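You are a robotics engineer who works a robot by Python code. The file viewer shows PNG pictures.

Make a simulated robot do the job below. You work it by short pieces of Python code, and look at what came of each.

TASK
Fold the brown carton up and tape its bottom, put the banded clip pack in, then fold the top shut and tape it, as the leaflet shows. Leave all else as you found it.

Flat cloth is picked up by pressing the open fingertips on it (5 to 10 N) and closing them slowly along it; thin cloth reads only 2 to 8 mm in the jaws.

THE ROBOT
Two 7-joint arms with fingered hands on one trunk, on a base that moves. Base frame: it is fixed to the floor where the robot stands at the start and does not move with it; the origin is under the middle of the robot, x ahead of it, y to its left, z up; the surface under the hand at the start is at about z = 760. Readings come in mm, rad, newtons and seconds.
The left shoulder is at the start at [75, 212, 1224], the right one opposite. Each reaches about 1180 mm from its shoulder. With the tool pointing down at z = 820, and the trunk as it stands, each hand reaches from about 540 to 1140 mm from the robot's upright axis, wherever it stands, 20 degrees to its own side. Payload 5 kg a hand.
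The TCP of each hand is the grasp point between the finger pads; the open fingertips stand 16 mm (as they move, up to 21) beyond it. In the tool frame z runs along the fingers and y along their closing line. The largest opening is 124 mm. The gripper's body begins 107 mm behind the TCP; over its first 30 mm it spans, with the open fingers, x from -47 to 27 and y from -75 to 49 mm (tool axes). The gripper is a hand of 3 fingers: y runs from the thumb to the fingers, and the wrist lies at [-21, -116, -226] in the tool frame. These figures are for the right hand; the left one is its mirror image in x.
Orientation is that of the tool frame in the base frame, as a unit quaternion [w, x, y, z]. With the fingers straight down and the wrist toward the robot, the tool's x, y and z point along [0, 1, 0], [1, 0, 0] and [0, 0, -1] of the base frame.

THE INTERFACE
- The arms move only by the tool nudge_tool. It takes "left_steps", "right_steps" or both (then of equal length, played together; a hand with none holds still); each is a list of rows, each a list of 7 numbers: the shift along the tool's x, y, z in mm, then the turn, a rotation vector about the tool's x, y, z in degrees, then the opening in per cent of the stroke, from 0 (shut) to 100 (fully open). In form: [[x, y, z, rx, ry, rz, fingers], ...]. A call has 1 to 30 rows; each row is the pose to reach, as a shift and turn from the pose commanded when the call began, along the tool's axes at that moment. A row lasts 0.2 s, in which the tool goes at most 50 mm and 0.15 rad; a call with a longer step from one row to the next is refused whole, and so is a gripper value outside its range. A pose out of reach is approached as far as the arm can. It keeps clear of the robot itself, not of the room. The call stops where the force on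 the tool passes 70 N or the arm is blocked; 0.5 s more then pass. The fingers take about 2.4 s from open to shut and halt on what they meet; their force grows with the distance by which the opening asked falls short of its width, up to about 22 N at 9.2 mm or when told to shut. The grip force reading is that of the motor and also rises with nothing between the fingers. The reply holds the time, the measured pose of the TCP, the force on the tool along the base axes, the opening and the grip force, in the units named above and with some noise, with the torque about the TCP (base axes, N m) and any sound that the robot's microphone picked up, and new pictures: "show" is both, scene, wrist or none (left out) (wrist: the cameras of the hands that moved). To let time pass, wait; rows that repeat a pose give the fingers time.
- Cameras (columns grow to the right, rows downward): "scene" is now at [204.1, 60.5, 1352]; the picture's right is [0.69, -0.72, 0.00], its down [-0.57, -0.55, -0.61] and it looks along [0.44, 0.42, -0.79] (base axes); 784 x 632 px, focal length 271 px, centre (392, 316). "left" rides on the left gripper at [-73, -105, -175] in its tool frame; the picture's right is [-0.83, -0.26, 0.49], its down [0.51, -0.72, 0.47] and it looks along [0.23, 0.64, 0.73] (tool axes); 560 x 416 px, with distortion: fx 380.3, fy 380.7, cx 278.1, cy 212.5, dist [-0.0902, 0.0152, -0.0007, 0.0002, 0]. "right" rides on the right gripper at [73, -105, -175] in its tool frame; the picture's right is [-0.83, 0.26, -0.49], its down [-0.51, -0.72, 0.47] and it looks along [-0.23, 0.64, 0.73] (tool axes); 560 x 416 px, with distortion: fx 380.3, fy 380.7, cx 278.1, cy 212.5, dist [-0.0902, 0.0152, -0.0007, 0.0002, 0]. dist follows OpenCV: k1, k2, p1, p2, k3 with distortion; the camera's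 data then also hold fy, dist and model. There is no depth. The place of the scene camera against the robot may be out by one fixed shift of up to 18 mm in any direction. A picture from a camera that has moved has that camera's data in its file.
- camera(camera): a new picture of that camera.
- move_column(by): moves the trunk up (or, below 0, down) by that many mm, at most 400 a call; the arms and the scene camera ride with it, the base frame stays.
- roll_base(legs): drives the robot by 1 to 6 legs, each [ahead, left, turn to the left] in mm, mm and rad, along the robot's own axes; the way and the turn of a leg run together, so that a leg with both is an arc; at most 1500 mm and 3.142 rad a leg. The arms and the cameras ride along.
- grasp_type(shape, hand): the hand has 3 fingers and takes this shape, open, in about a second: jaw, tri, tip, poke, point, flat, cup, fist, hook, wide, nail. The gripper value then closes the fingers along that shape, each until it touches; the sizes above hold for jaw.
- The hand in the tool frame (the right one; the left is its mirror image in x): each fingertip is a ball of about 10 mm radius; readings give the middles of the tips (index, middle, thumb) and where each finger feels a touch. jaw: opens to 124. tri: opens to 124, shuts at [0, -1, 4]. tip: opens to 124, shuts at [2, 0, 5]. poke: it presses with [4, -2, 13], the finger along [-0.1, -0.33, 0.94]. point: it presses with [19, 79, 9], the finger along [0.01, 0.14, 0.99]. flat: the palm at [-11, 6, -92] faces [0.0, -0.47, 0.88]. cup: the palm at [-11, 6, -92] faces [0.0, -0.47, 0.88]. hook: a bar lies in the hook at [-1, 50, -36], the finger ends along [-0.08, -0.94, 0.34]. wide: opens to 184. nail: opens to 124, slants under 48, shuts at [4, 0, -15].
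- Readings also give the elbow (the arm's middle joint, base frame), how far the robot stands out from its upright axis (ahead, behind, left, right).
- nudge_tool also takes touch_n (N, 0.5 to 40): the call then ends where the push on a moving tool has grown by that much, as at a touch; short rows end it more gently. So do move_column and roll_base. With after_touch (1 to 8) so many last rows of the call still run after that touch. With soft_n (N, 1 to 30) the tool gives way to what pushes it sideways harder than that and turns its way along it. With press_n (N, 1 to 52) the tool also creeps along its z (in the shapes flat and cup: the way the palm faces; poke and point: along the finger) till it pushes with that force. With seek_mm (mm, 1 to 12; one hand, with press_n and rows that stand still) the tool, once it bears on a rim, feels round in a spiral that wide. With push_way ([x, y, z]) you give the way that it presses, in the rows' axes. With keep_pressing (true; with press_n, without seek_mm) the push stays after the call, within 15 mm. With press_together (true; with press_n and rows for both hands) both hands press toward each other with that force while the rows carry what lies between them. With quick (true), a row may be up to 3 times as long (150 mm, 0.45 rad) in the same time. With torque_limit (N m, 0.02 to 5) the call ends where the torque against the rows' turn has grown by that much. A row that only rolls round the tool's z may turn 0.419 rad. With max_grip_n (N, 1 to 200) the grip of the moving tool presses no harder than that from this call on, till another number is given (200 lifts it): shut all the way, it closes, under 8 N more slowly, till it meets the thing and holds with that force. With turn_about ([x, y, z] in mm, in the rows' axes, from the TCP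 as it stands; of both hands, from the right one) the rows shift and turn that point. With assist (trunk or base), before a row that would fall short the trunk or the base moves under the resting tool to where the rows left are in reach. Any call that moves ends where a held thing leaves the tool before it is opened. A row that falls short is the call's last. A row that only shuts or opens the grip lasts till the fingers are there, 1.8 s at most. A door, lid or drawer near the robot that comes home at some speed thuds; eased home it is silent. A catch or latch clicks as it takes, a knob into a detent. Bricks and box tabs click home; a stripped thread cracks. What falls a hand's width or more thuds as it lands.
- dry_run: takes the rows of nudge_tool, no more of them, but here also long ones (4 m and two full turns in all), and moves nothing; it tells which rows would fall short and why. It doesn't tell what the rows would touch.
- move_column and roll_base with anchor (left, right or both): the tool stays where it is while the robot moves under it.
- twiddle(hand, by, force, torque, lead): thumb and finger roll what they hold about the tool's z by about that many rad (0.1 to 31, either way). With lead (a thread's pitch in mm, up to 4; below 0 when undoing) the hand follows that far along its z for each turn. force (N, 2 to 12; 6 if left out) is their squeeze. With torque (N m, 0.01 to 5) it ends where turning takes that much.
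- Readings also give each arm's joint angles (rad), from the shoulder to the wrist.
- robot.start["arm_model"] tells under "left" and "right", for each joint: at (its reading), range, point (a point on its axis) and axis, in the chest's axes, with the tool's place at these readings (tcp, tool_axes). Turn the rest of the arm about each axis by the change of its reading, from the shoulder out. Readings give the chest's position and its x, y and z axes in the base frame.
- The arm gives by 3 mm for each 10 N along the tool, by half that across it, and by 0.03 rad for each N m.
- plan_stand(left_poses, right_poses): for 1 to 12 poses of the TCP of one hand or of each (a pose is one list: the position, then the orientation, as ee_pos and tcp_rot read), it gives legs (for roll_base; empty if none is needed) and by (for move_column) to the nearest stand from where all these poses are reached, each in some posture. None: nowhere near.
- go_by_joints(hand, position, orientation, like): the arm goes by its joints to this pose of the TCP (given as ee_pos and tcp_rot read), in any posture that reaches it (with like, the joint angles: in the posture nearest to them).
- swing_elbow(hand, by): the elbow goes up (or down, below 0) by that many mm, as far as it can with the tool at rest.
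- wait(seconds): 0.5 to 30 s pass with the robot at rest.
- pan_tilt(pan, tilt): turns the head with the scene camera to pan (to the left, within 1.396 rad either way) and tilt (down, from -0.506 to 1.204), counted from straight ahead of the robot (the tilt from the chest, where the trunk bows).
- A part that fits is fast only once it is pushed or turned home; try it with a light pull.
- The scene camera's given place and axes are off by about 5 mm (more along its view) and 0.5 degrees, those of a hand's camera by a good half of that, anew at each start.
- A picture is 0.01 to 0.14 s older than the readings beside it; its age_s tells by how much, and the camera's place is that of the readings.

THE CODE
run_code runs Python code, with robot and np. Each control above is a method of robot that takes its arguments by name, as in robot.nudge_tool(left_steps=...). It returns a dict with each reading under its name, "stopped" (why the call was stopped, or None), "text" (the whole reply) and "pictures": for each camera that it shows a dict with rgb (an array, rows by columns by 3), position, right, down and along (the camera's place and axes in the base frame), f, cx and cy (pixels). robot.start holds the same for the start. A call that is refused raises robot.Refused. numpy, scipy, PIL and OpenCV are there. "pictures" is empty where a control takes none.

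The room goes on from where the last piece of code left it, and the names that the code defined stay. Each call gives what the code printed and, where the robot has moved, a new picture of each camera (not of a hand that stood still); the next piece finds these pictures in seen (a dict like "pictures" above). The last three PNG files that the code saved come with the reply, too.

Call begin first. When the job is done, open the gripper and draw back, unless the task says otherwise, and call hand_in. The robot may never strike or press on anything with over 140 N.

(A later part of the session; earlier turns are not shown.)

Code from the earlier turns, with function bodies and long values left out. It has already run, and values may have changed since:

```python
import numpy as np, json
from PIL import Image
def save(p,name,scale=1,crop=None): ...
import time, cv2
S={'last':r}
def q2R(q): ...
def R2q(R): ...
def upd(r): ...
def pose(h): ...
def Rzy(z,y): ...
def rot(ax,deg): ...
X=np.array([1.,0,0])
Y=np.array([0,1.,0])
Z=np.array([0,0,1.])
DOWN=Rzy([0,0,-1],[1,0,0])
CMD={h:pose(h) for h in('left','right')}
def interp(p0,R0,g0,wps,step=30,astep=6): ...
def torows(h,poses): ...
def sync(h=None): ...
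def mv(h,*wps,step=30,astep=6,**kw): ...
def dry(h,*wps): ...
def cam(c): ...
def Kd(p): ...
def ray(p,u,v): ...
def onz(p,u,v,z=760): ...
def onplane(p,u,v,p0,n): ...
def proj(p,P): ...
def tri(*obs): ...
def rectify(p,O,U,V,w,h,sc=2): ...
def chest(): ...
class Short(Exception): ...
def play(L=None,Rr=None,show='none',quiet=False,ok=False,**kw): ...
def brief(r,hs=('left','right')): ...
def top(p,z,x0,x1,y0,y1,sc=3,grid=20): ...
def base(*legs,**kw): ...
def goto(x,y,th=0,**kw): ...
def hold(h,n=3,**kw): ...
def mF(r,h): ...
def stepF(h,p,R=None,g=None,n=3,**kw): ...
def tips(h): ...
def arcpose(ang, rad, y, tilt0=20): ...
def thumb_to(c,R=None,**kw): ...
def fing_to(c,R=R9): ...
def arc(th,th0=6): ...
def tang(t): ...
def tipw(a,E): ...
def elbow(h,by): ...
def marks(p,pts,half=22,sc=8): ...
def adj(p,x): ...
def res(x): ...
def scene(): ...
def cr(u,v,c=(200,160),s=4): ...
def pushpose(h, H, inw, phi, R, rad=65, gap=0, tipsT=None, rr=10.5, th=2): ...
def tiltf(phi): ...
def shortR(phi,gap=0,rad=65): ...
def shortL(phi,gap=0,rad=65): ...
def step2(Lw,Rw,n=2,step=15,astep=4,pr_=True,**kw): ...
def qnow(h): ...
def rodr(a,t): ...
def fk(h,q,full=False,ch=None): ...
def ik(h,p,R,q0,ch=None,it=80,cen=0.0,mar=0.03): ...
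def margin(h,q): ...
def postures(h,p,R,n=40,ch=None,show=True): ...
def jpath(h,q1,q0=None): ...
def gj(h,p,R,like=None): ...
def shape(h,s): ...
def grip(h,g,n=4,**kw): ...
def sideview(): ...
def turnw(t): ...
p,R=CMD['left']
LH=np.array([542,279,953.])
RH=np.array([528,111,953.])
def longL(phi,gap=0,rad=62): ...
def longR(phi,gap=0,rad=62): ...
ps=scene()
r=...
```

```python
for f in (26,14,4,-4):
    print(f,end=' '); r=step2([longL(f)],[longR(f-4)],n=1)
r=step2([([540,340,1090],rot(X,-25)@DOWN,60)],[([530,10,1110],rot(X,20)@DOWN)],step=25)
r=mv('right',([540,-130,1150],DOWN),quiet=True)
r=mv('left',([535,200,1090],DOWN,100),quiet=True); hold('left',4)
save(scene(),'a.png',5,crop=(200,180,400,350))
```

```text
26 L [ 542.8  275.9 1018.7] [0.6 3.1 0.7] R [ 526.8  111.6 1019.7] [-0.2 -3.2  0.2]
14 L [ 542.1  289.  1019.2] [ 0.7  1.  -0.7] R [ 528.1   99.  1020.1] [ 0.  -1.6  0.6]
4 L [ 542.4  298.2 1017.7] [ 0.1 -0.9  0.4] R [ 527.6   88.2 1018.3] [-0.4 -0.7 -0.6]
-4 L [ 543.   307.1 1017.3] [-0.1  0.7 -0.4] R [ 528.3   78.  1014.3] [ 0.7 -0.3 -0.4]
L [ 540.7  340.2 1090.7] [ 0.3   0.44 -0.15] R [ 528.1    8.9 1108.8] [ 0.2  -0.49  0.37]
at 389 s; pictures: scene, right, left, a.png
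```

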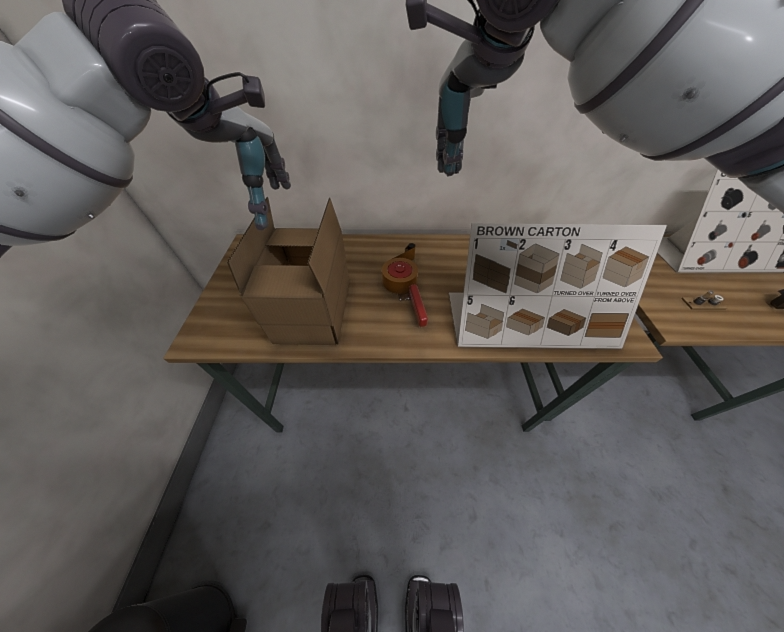

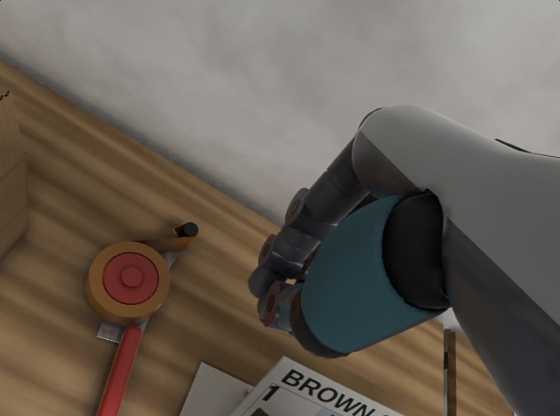

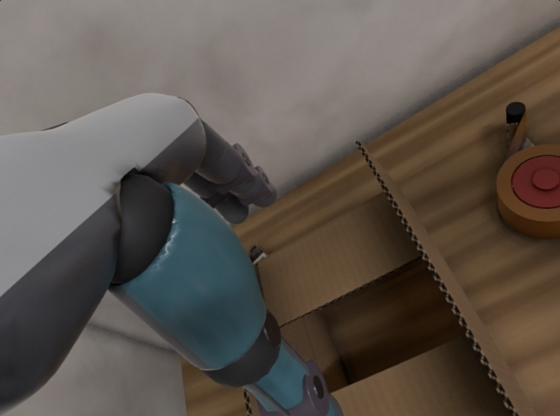

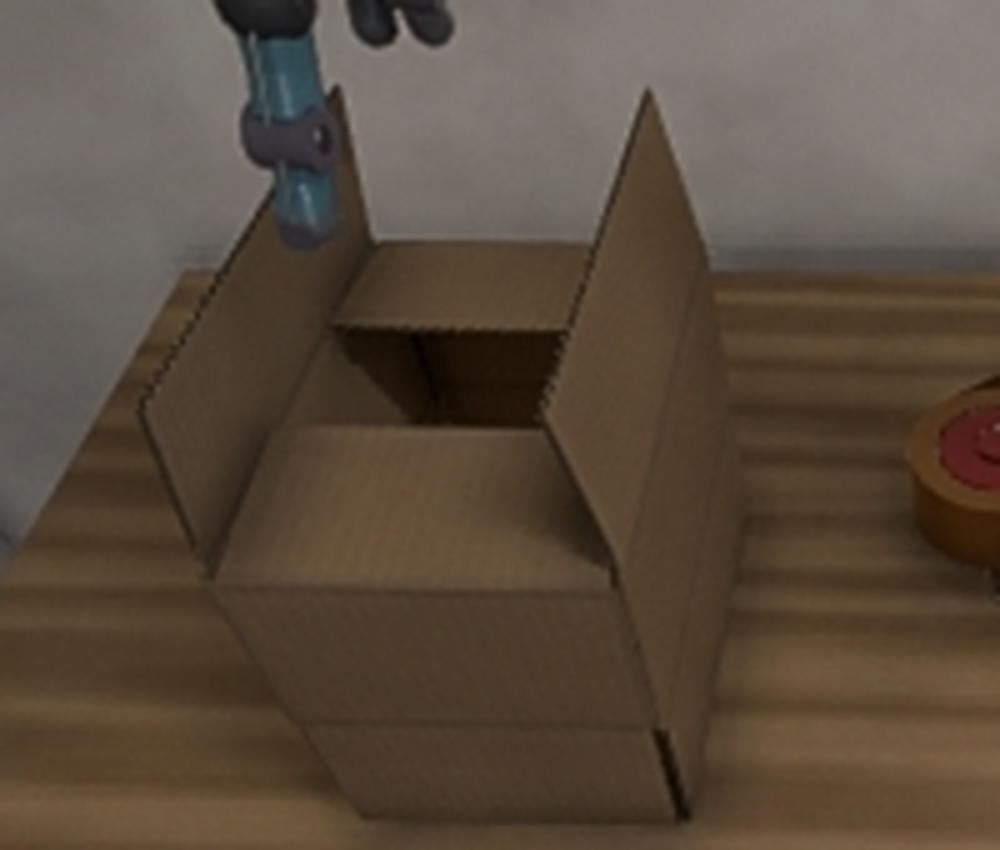

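```python
r=mv('left',([535,192,990],DOWN,100),quiet=True)
for z in (975,960,945,930,918,908,899):
    r=stepF('left',[535,192,z],n=2)
    if np.linalg.norm(mF(r,'left'))>16: break
save(cam('left'),'a.png',1.5)
r=hold('left',8)
for z in (930,945,955,965,975): r=stepF('left',[535,192,z],n=3)
```

```text
[534.2 191.3 977. ] F [ 0.14 -0.28 -0.5 ] T [-0.01, 0.0, -0.02] w 118.3 g 0.0 | oF [-0.42  0.05  0.  ]
[534.6 191.9 961.3] F [-0.4   0.12  1.44] T [-0.03, 0.01, 0.02] w 118.3 g 0.0 | oF [-0.25  0.26  0.32] left_touch: [-, [12.7, 74.7, 16.1], [-0.1, -72.6, 11.8]]
[534.1 190.9 948.4] F [ 0.3  -0.98  3.67] T [-0.02, 0.11, 0.01] w 117.0 g 0.1 | oF [ 0.16 -0.27 -0.19] left_touch: [-, [10.2, 75.0, 15.8], [-4.1, -81.1, 9.6]]
[535.7 191.7 934.5] F [0.38 0.28 7.55] T [0.0, 0.14, 0.1] w 112.4 g 0.0 | oF [-0.52  0.08 -0.24] left_touch: [-, [10.0, 74.6, 15.2], [-5.4, -79.7, 11.2]]
[534.9 192.5 923.9] F [ 0.58 -0.26  7.66] T [-0.03, 0.06, -0.05] w 114.8 g 0.0 | oF [-0.06 -0.06 -0.04] left_touch: [-, [9.5, 73.2, 15.8], [-6.3, -75.2, 14.1]]
[535.2 192.3 915.1] F [ 2.   -0.07 11.04] T [-0.04, 0.21, -0.09] w 113.1 g 0.1 | oF [ 0.13 -0.01  0.29] left_touch: [[-14.0, 80.7, 9.7], [9.8, 74.9, 15.8], [-5.7, -72.9, 12.6]]
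[535.5 190.3 911.3] F [ 3.73  0.08 20.36] T [-0.16, 0.4, -0.02] w 109.9 g 0.0 | oF [0.54 0.04 0.15] left_touch: [[-13.8, 79.3, 9.9], [9.9, 74.7, 16.4], [-6.6, -69.0, 13.7]]
[535.  192.4 931.3] F [0.76 0.39 2.39] T [0.02, 0.0, 0.01] w 109.2 g 0.0 | oF [-0.02  0.1   0.01] left_touch: [-, [10.5, 76.0, 16.5], [-5.9, -73.8, 13.7]]
[534.7 191.9 946.6] F [-0.66 -0.38  0.09] T [-0.01, 0.0, 0.0] w 115.3 g 0.1 | oF [-0.08 -0.01 -0.02]
[533.8 192.3 954.7] F [-0.07 -0.27 -0.07] T [-0.03, -0.01, 0.01] w 115.8 g 0.1 | oF [ 0.16 -0.1   0.24]
[534.9 191.6 965.6] F [ 0.07  0.27 -0.02] T [0.02, -0.04, 0.03] w 115.8 g 0.1 | oF [0.31 0.43 0.5 ]
[534.7 192.8 976.1] F [0.3  0.25 0.18] T [-0.03, -0.03, -0.03] w 115.8 g 0.0 | oF [-0.13  0.39 -0.01]
at 406 s; pictures: scene, left, a.png
```

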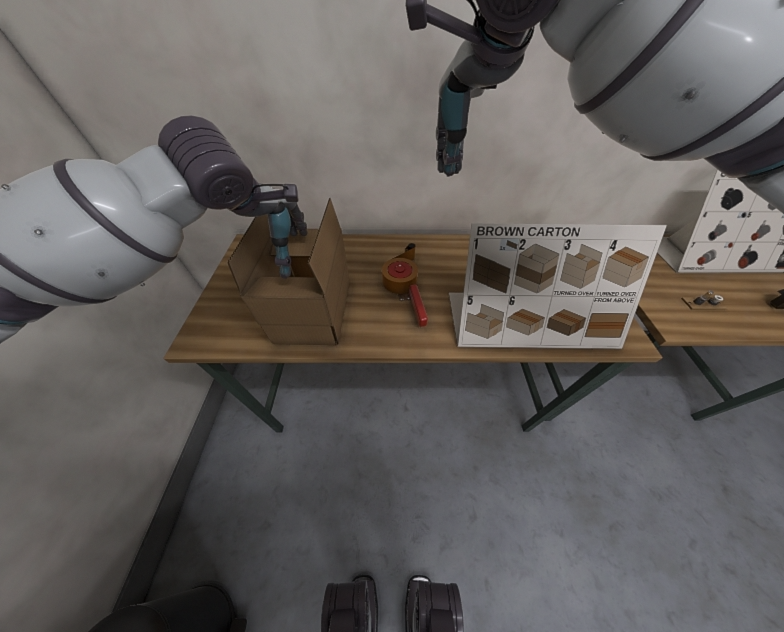

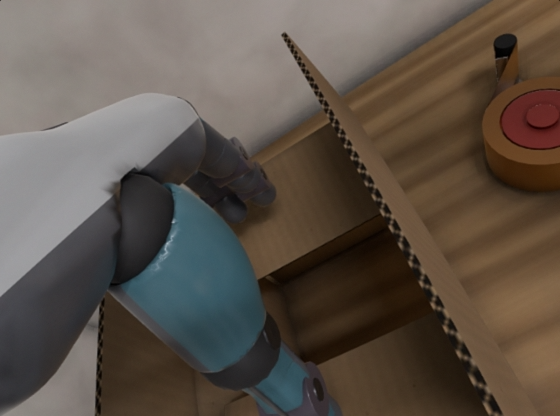

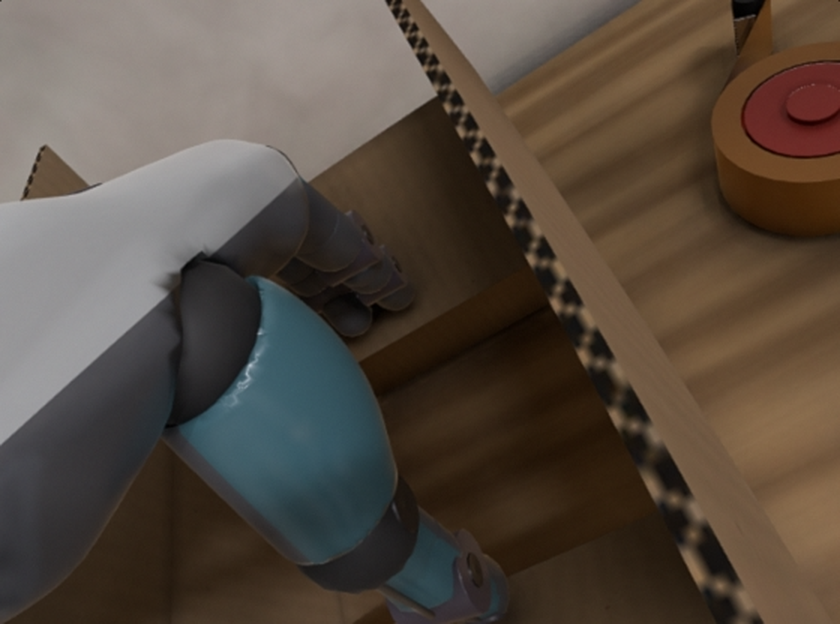

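```python
r=mv('left',([535,192,1085],DOWN,100),([540,340,1090],rot(X,-25)@DOWN,0),quiet=True,show='wrist')
ps=scene(); save(ps,'a.png',5,crop=(200,180,400,350)); save(S['pic_left'],'b.png',2)
```

```text
at 411 s; pictures: scene, left, a.png, b.png
```

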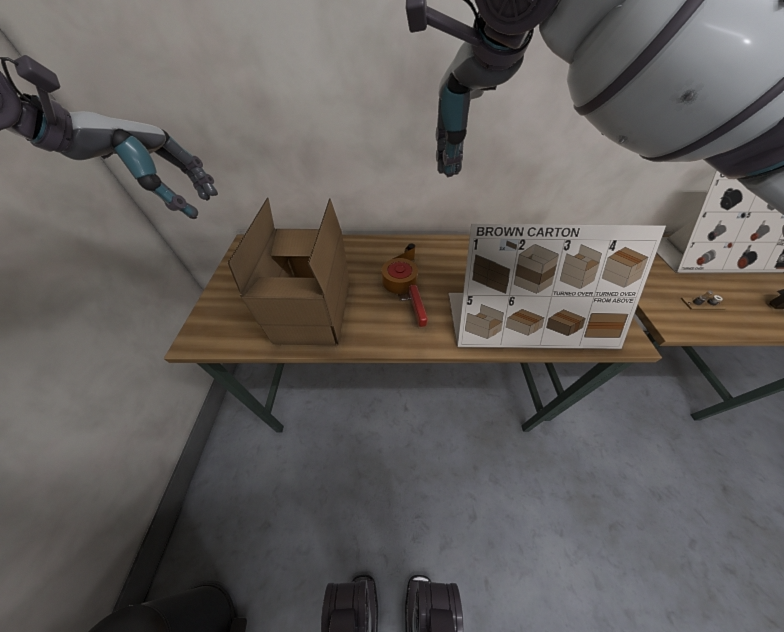

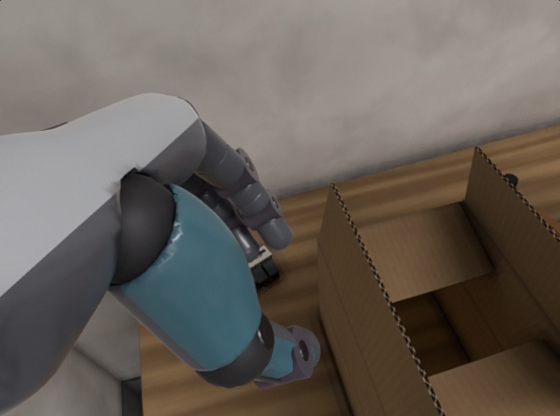

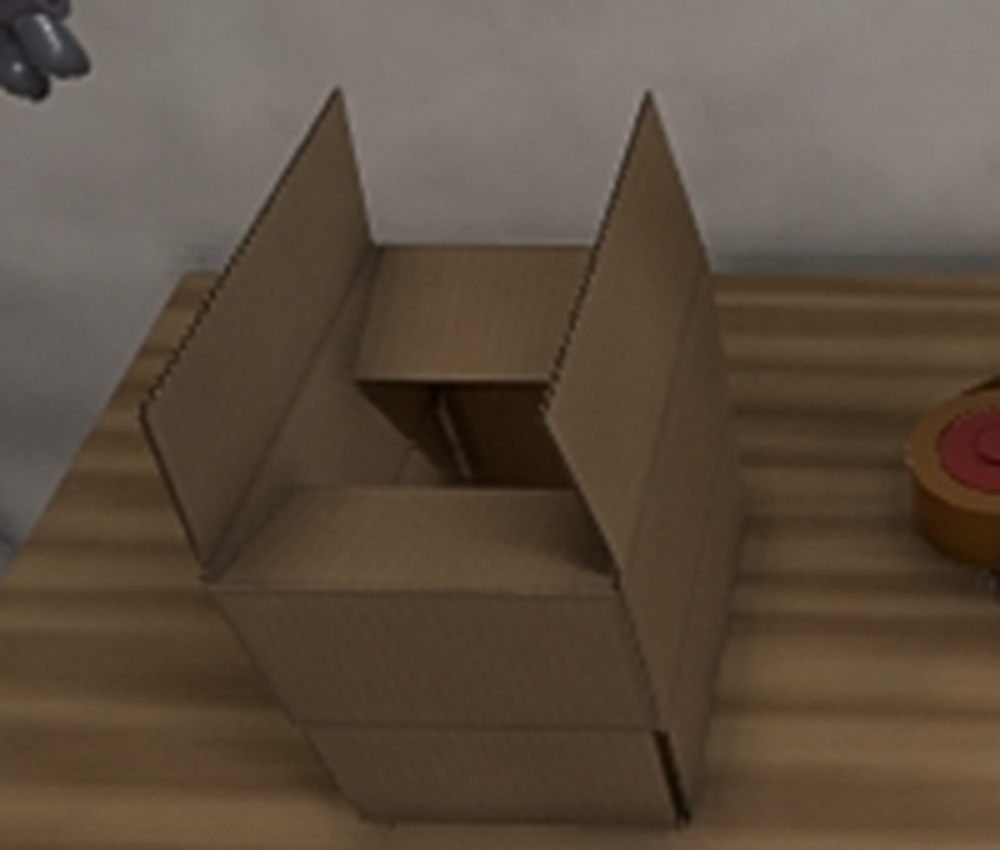

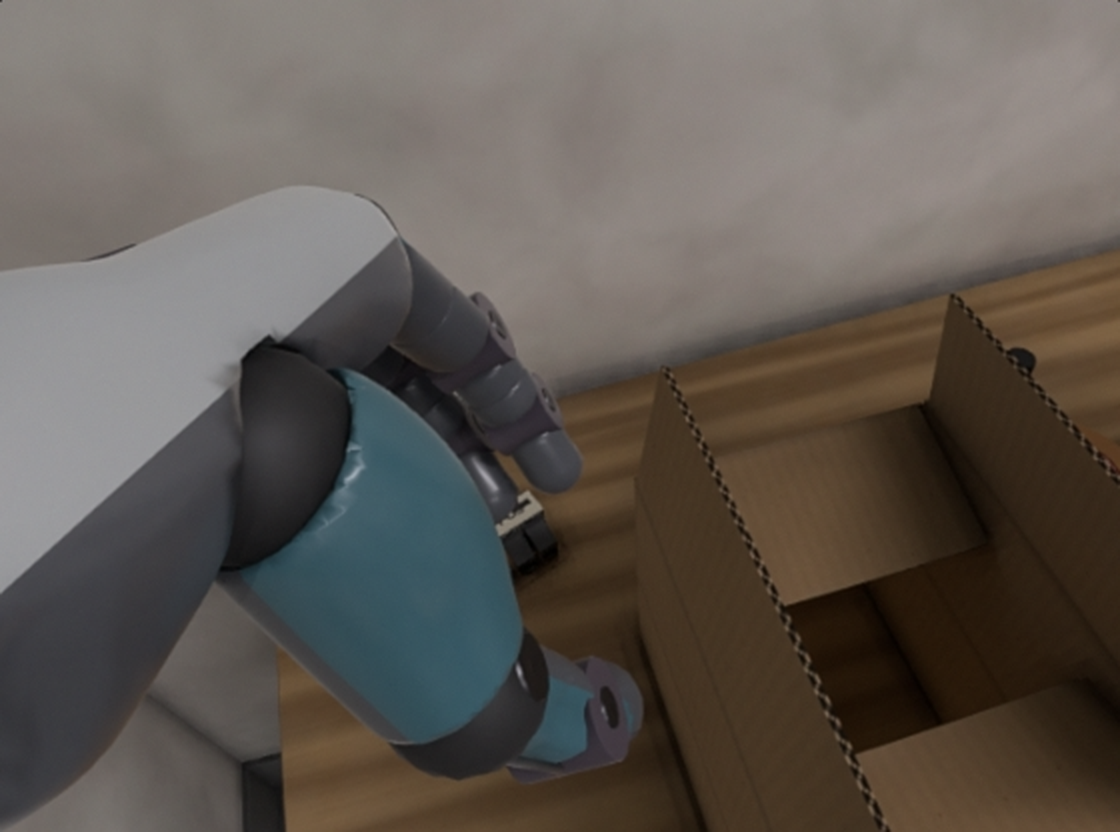

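```python
pl=S['pic_left']
for n,uv in (('far hinge R',(925,405)),('far tip R',(993,545)),('near tip R',(1085,680)),('longR far top',(953,296)),('longL far top',(666,368))):
    print(n,onplane(pl,uv[0]/2,uv[1]/2,[0,114,0],Y))
c5=lambda u,v: cr(u,v,(200,180),5)
print('longR far top',tri((pl,476.5,148),(ps,*c5(648,92)))); print('longL far top',tri((pl,333,184),(ps,*c5(338,89))))
for n,uv in (('far hinge L',(378,245)),('far tip L',(357,380)),('near tip L',(300,487)),('near hinge L',(218,587))):
    print(n,onplane(ps,*c5(*uv),[0,276,0],Y))
upd(robot.wait(seconds=30)); pl2=cam('left')
a=np.array(pl['rgb'])[150:416,330:560]; b=np.array(pl2['rgb'])[150:416,330:560]
Image.fromarray(np.hstack([a,b]).astype(np.uint8)).resize((1380,798),Image.LANCZOS).save('a.png')
```

```text
far hinge R [649.11 114.   961.25]
far tip R [572.89 114.   934.64]
near tip R [498.53 114.   931.19]
longR far top [ 657.75  114.   1031.05]
longL far top [1036.62  114.    619.21]
longR far top (array([ 655.67,  116.08, 1032.71]), [0.5, 0.5])
longL far top (array([ 656.36,  262.27, 1033.87]), [1.0, 1.0])
far hinge L [663.56 276.   943.39]
far tip L [587.9  276.   915.19]
near tip L [501.39 276.   922.86]
near hinge L [417.74 276.   945.72]
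at 443 s; pictures: scene, left, a.png
```

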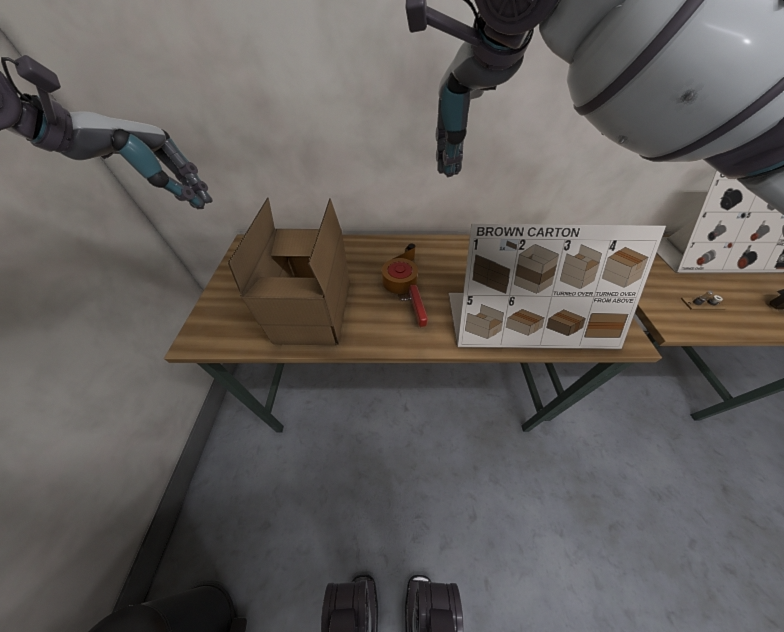

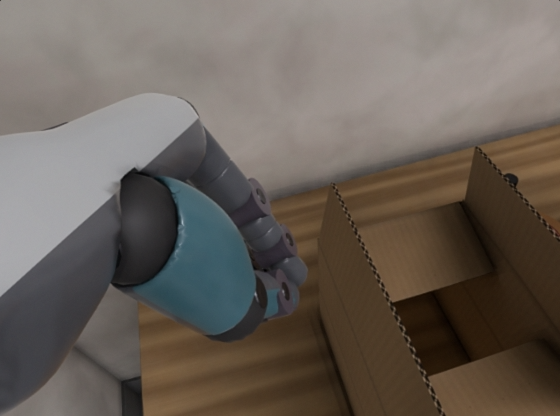

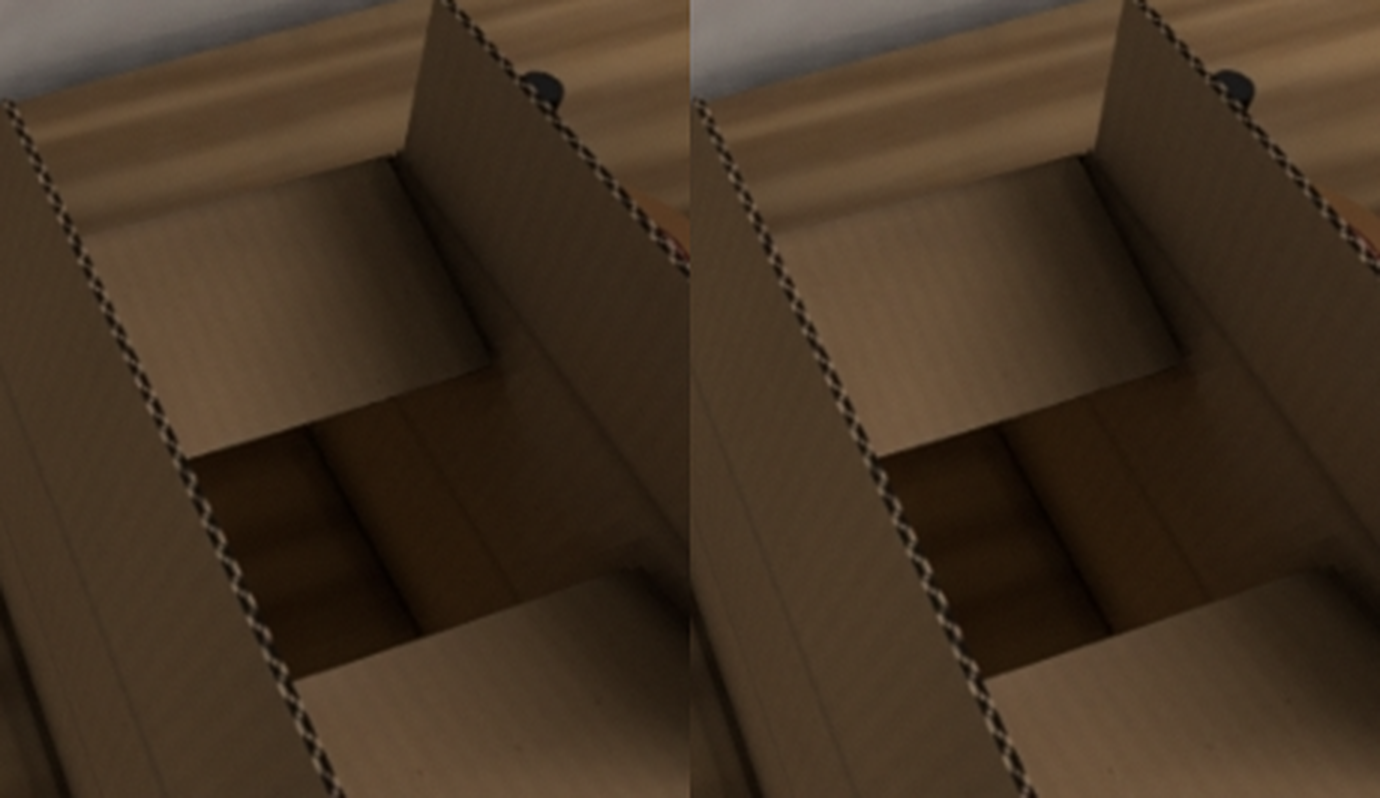

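```python
LH=np.array([542,279,949.]); RH=np.array([528,108,949.])
r=mv('right',([530,0,1120],rot(X,35)@DOWN,0),(*longR(5,25),0),quiet=True)
r=mv('left',(*longL(5,20),0),quiet=True)
for f in (8,16,24,34):
    print(f,end=' '); r=step2([longL(f)],[longR(f)],n=3)
for t in (1,3,10,20):
    r=upd(robot.wait(seconds=t)); print(t,mF(r,'left'),mF(r,'right'))
for f in (28,22,16,10):
    print(f,end=' '); r=step2([longL(f)],[longR(f)],n=4)
save(scene(),'a.png',5,crop=(200,180,400,350))
```

```text
8 L [ 541.6  293.1 1014. ] [ 0.05  0.27 -0.15] R [ 528.2   93.4 1013.2] [ 0.39 -0.24  0.22]
16 L [ 542.2  284.8 1013.7] [0.42 2.59 0.13] R [ 527.   102.6 1014.3] [ 0.11 -2.59 -0.4 ]
24 L [ 541.   277.1 1014.5] [-0.15  4.08  0.63] R [ 528.5  109.4 1013.8] [-0.31 -3.87  0.05]
34 L [ 542.1  264.8 1013.7] [-0.14  5.86  0.84] R [ 528.   120.  1010.1] [-0.03 -5.81  1.26]
1 [-0.15  5.46  0.87] [-0.12 -5.5   0.82]
3 [0.14 4.82 0.68] [-0.1  -4.81  1.1 ]
10 [0.09 4.11 0.62] [ 0.   -4.24  0.82]
20 [0.14 3.83 0.6 ] [ 0.1  -3.93  0.65]
28 L [ 540.8  270.7 1013.6] [0.22 1.84 1.8 ] R [ 527.3  113.7 1013.2] [-0.24 -1.57  1.53]
22 L [ 543.3  276.9 1014.4] [0.15 0.62 0.23] R [ 529.5  108.1 1013.9] [ 0.33 -0.88  0.13]
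16 L [ 541.7  284.7 1014.9] [0.16 0.22 0.14] R [ 528.5  102.  1014.3] [-0.52 -0.06 -0.09]
10 L [ 542.   290.9 1014.1] [ 0.14  0.23 -0.16] R [ 529.    93.7 1014.6] [ 0.03 -0.13 -0.03]
at 489 s; pictures: scene, right, left, a.png
```

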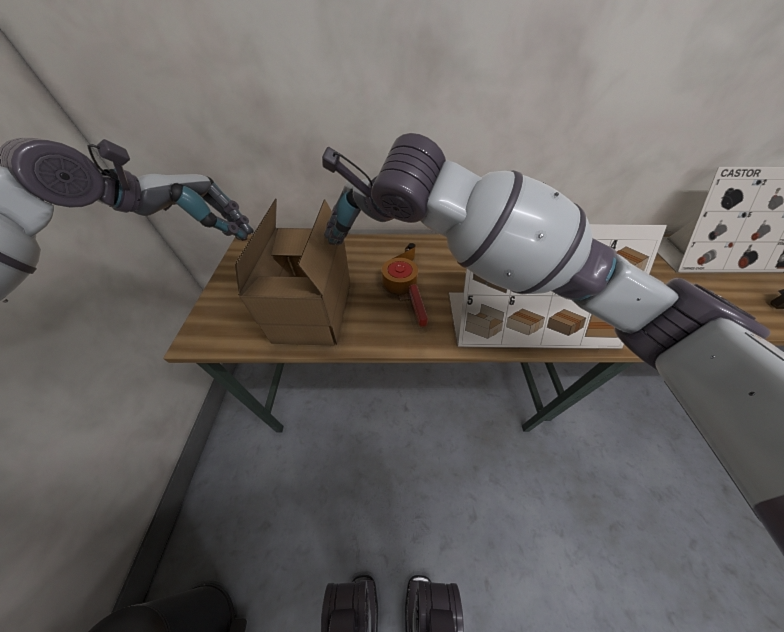

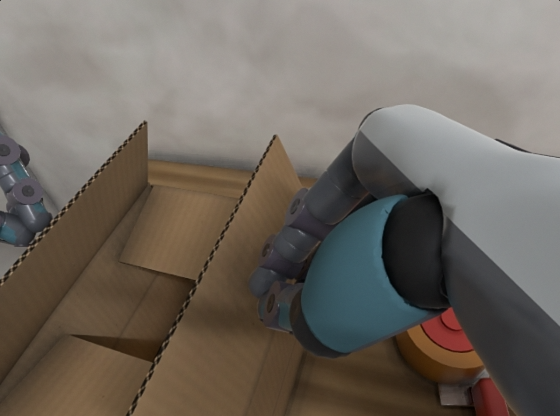

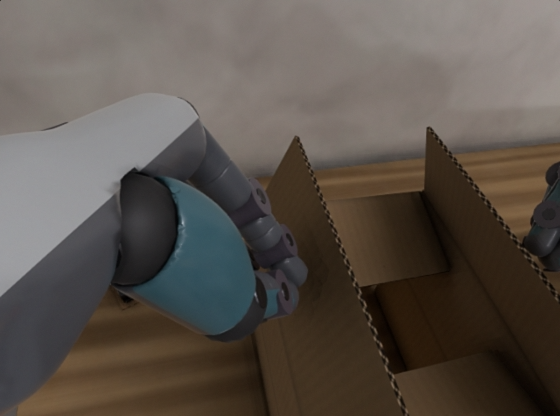

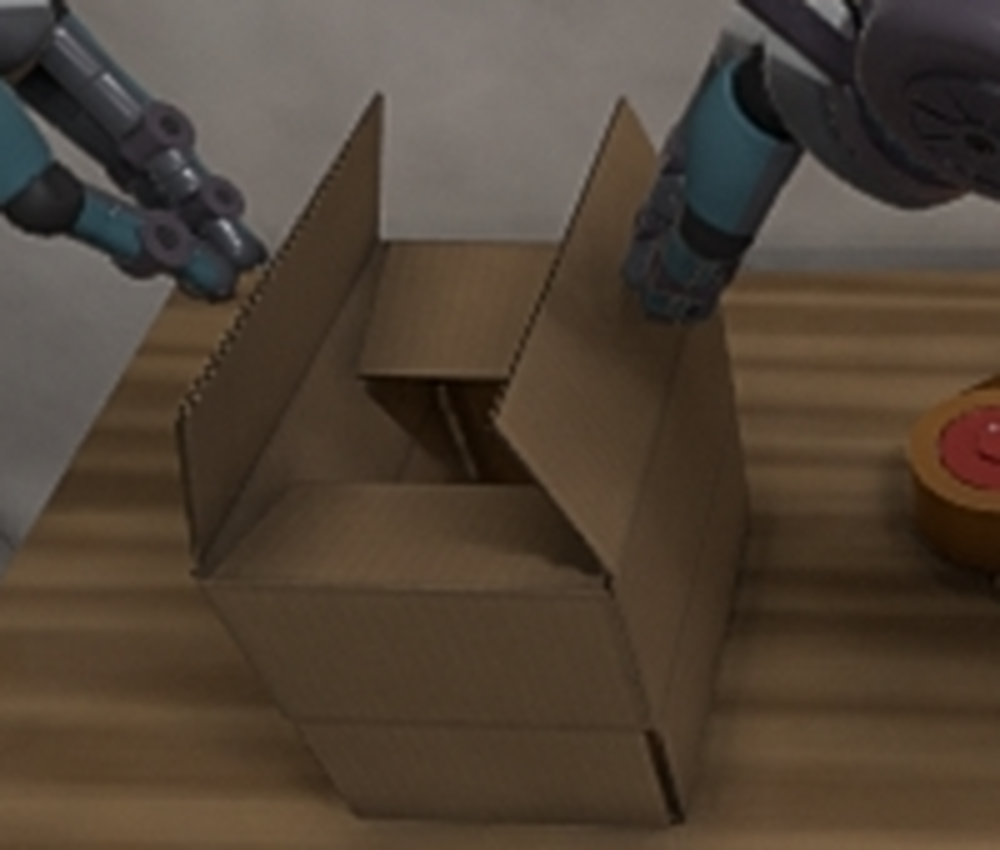

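```python
for f in (24,36,48,60,70,78,84,88):
    rad=np.interp(f,[0,50,80],[62,58,47])
    print(f,end=' '); r=step2([longL(f,rad=rad)],[longR(f,rad=rad)])
    if max(np.linalg.norm(mF(r,h)) for h in('left','right'))>11: break
save(scene(),'a.png',5,crop=(200,180,400,350))
```

```text
24 L [ 542.7  276.8 1011.8] [-0.08  1.72 -0.04] R [ 528.6  109.8 1010.9] [ 0.12 -1.55  0.23]
36 L [ 542.1  264.9 1010. ] [0.32 3.64 0.54] R [ 528.3  122.  1009.4] [-0.66 -3.58  1.25]
48 L [ 541.8  251.2 1005.5] [-0.14  4.35  1.73] R [ 527.6  134.6 1004.5] [-0.12 -4.22  1.71]
60 L [ 542.4  239.9 1000.7] [-0.15  4.1   2.74] R [528.3 146.7 998.2] [ 0.01 -4.09  2.28]
70 L [540.9 233.5 995.6] [0.09 4.54 3.  ] R [529.6 153.7 993.8] [ 0.37 -4.71  3.87]
78 L [540.9 229.4 990.1] [1.41 3.72 5.99] R [530.  155.  988.8] [ 1.96 -3.43  7.33]
84 L [540.2 226.4 986.1] [0.18 4.5  6.06] R [529.7 156.7 983.6] [ 1.59 -3.99  6.49]
88 L [540.5 226.1 983. ] [-0.11  4.22  6.11] R [529.1 159.1 982.2] [ 1.41 -3.91  6.69]
at 495 s; pictures: scene, right, left, a.png
```

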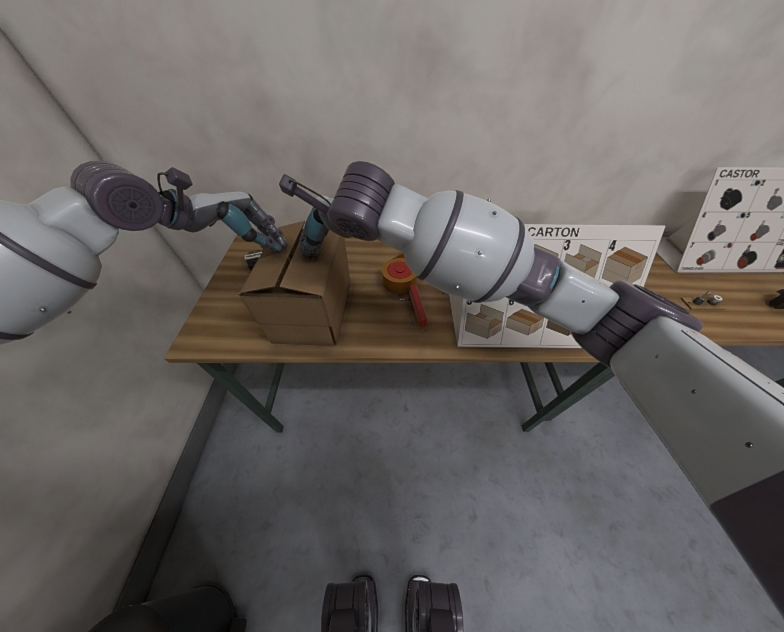

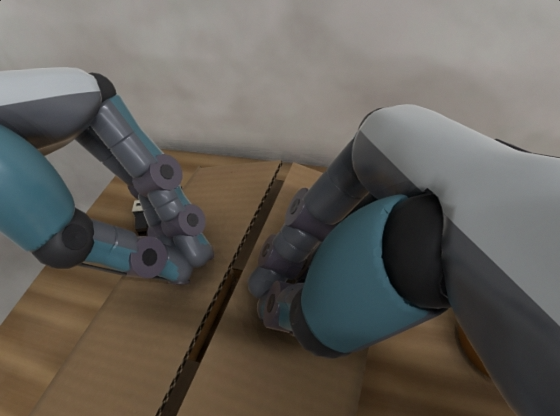

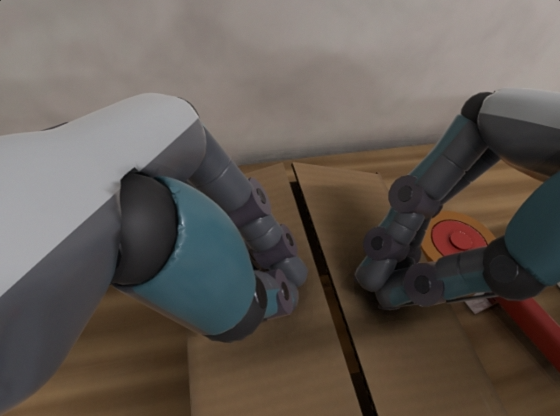

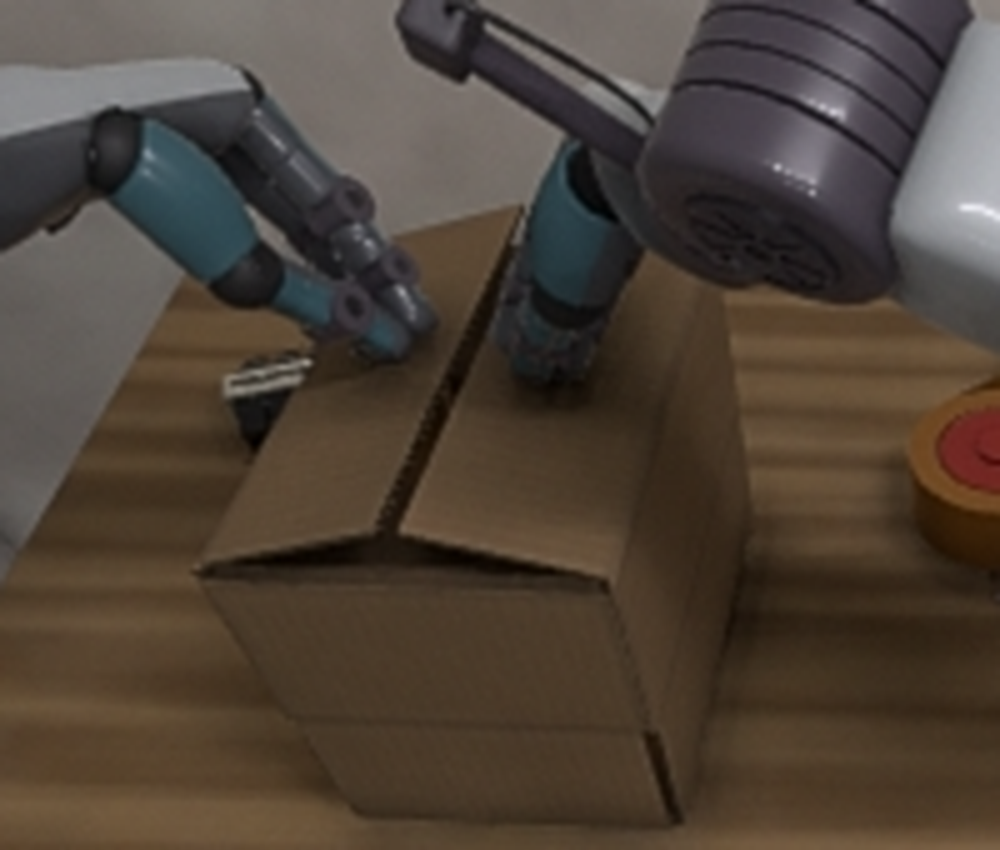

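```python
for k in range(1,7):
    r=step2([([540,225.5+0.3*k,981-3*k],None)],[([529,159.5-0.3*k,981-3*k],None)],n=2)
    if min(mF(r,h)[2] for h in('left','right'))>9.5: break
print(tips('left'),tips('right'))
save(scene(),'a.png',5,crop=(200,180,400,350))
```

```text
L [539.8 226.  982.5] [1.98 0.05 6.86] R [530.  158.  980.7] [0.59 0.45 7.43]
L [540.6 225.7 980.2] [ 1.57 -1.1   7.25] R [528.9 158.3 978. ] [1.66 1.17 7.02]
L [539.1 225.4 977. ] [ 1.37 -0.87  7.33] R [529.  157.6 975.7] [2.01 1.64 7.17]
L [539.7 225.7 973.8] [ 0.51 -1.99  6.84] R [528.4 157.  972.8] [1.17 1.56 6.18]
L [538.8 226.7 971.8] [ 1.06 -2.49  6.37] R [528.6 158.1 970.9] [0.29 2.5  6.57]
L [540.1 226.2 971.8] [ 1.27 -2.51  9.8 ] R [528.8 158.  970.5] [ 1.98  3.06 11.41]
[[545.96 216.04 972.32]
 [542.18 237.39 961.65]
 [535.51 226.33 969.58]] [[533.4  167.35 972.08]
 [531.3  146.76 959.42]
 [523.72 157.66 968.35]]
at 499 s; pictures: scene, right, left, a.png
```

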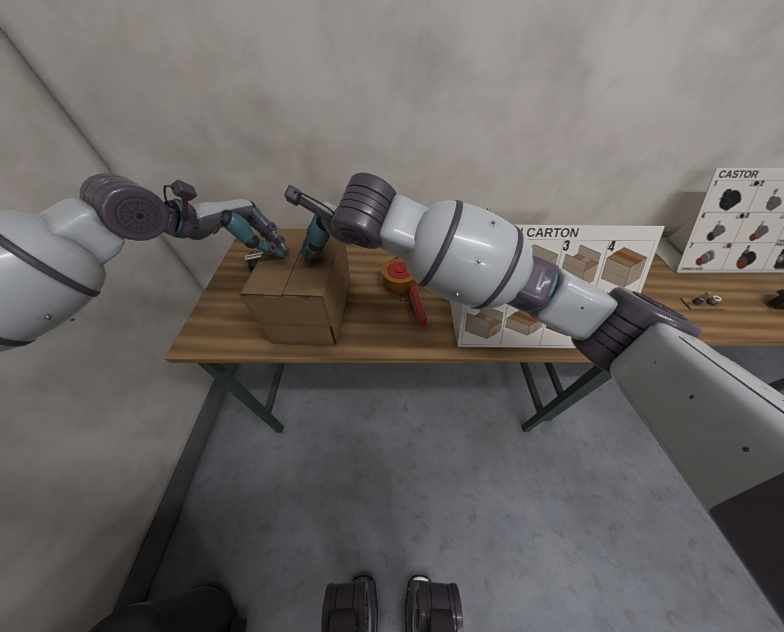

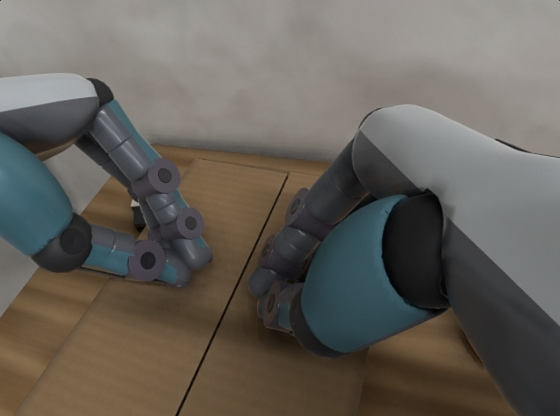

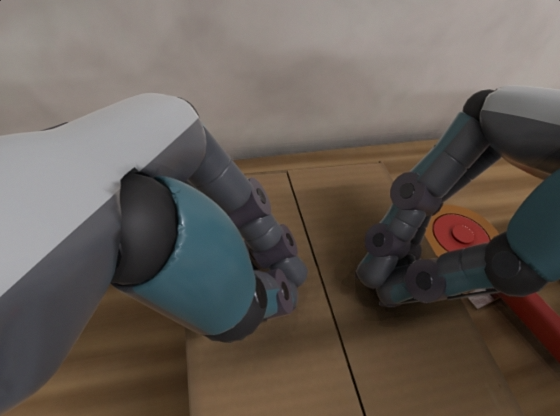

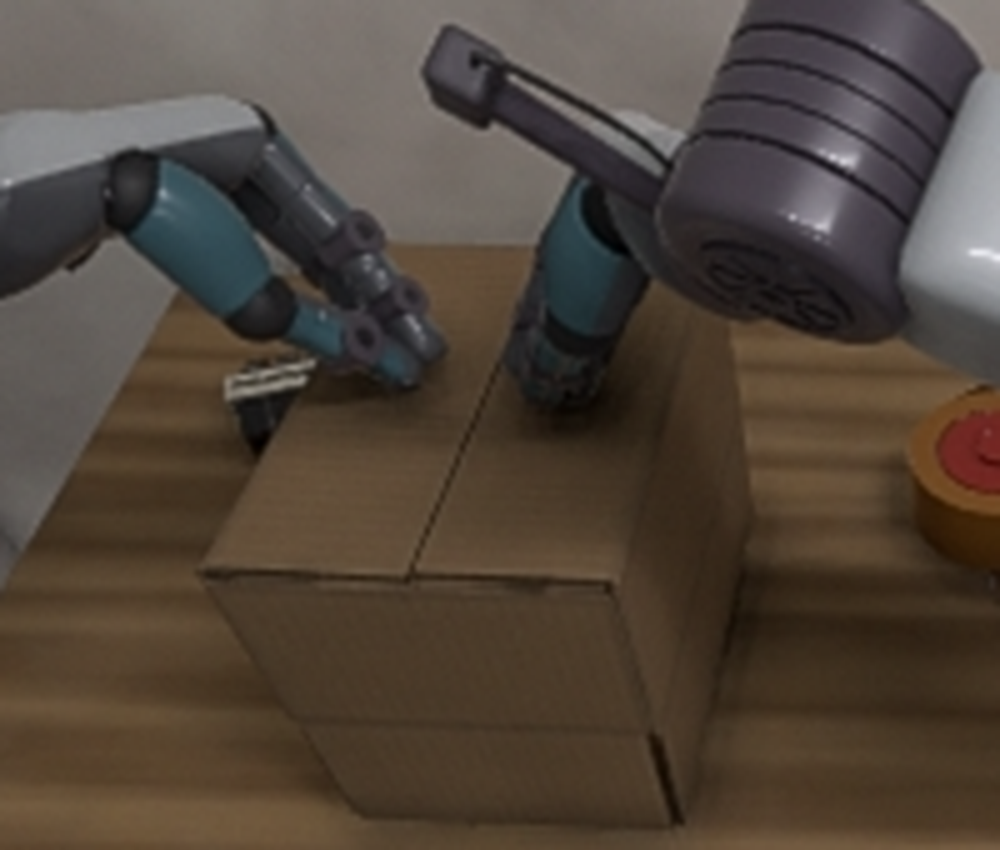

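```python
t0=time.time()
for i in range(4):
    r=upd(robot.wait(seconds=30)); print(mF(r,'left'),mF(r,'right'))
print('wall', time.time()-t0)
ps=scene(); pl=cam('left'); pr=cam('right')
Image.fromarray(np.hstack([top(p,949,390,690,80,320,2) for p in (ps,pl,pr)])).save('b.png')
for z in (974,980,986,992,998,1006):
    r=step2([([540,226+(z-970)*0.3,z],None)],[([529,158-(z-970)*0.3,z],None)],n=2)
save(scene(),'a.png',5,crop=(200,180,400,350))
```

```text
[ 1.22 -2.43  9.26] [ 1.44  2.89 11.1 ]
[ 1.03 -2.47  9.18] [ 1.08  2.71 10.92]
[ 0.84 -2.41  9.15] [ 0.84  2.62 10.85]
[ 0.72 -2.35  9.14] [ 0.78  2.57 10.81]
wall 164.75914454460144
L [539.4 227.9 976.9] [-0.35 -0.31  2.01] R [527.9 156.7 975.4] [-0.41  0.4   2.81]
L [538.9 229.7 980.4] [-0.17  0.05  1.53] R [529.6 154.1 980.1] [0.15 0.08 1.16]
L [539.5 231.4 985.5] [-0.16  0.31 -0.15] R [529.5 153.7 986.3] [-0.52 -0.1   0.27]
L [539.5 233.  992.4] [-0.15  0.02 -0.03] R [529.1 151.2 991.3] [ 0.08  0.07 -0.13]
L [540.7 234.5 998. ] [ 0.06  0.1  -0.16] R [530.4 147.3 997.6] [-0.13 -0.15  0.01]
L [ 539.8  237.1 1004.5] [ 0.08  0.01 -0.02] R [ 528.8  147.9 1006.3] [ 0.02 -0.14  0.23]
at 625 s; pictures: scene, right, left, b.png, a.png
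```

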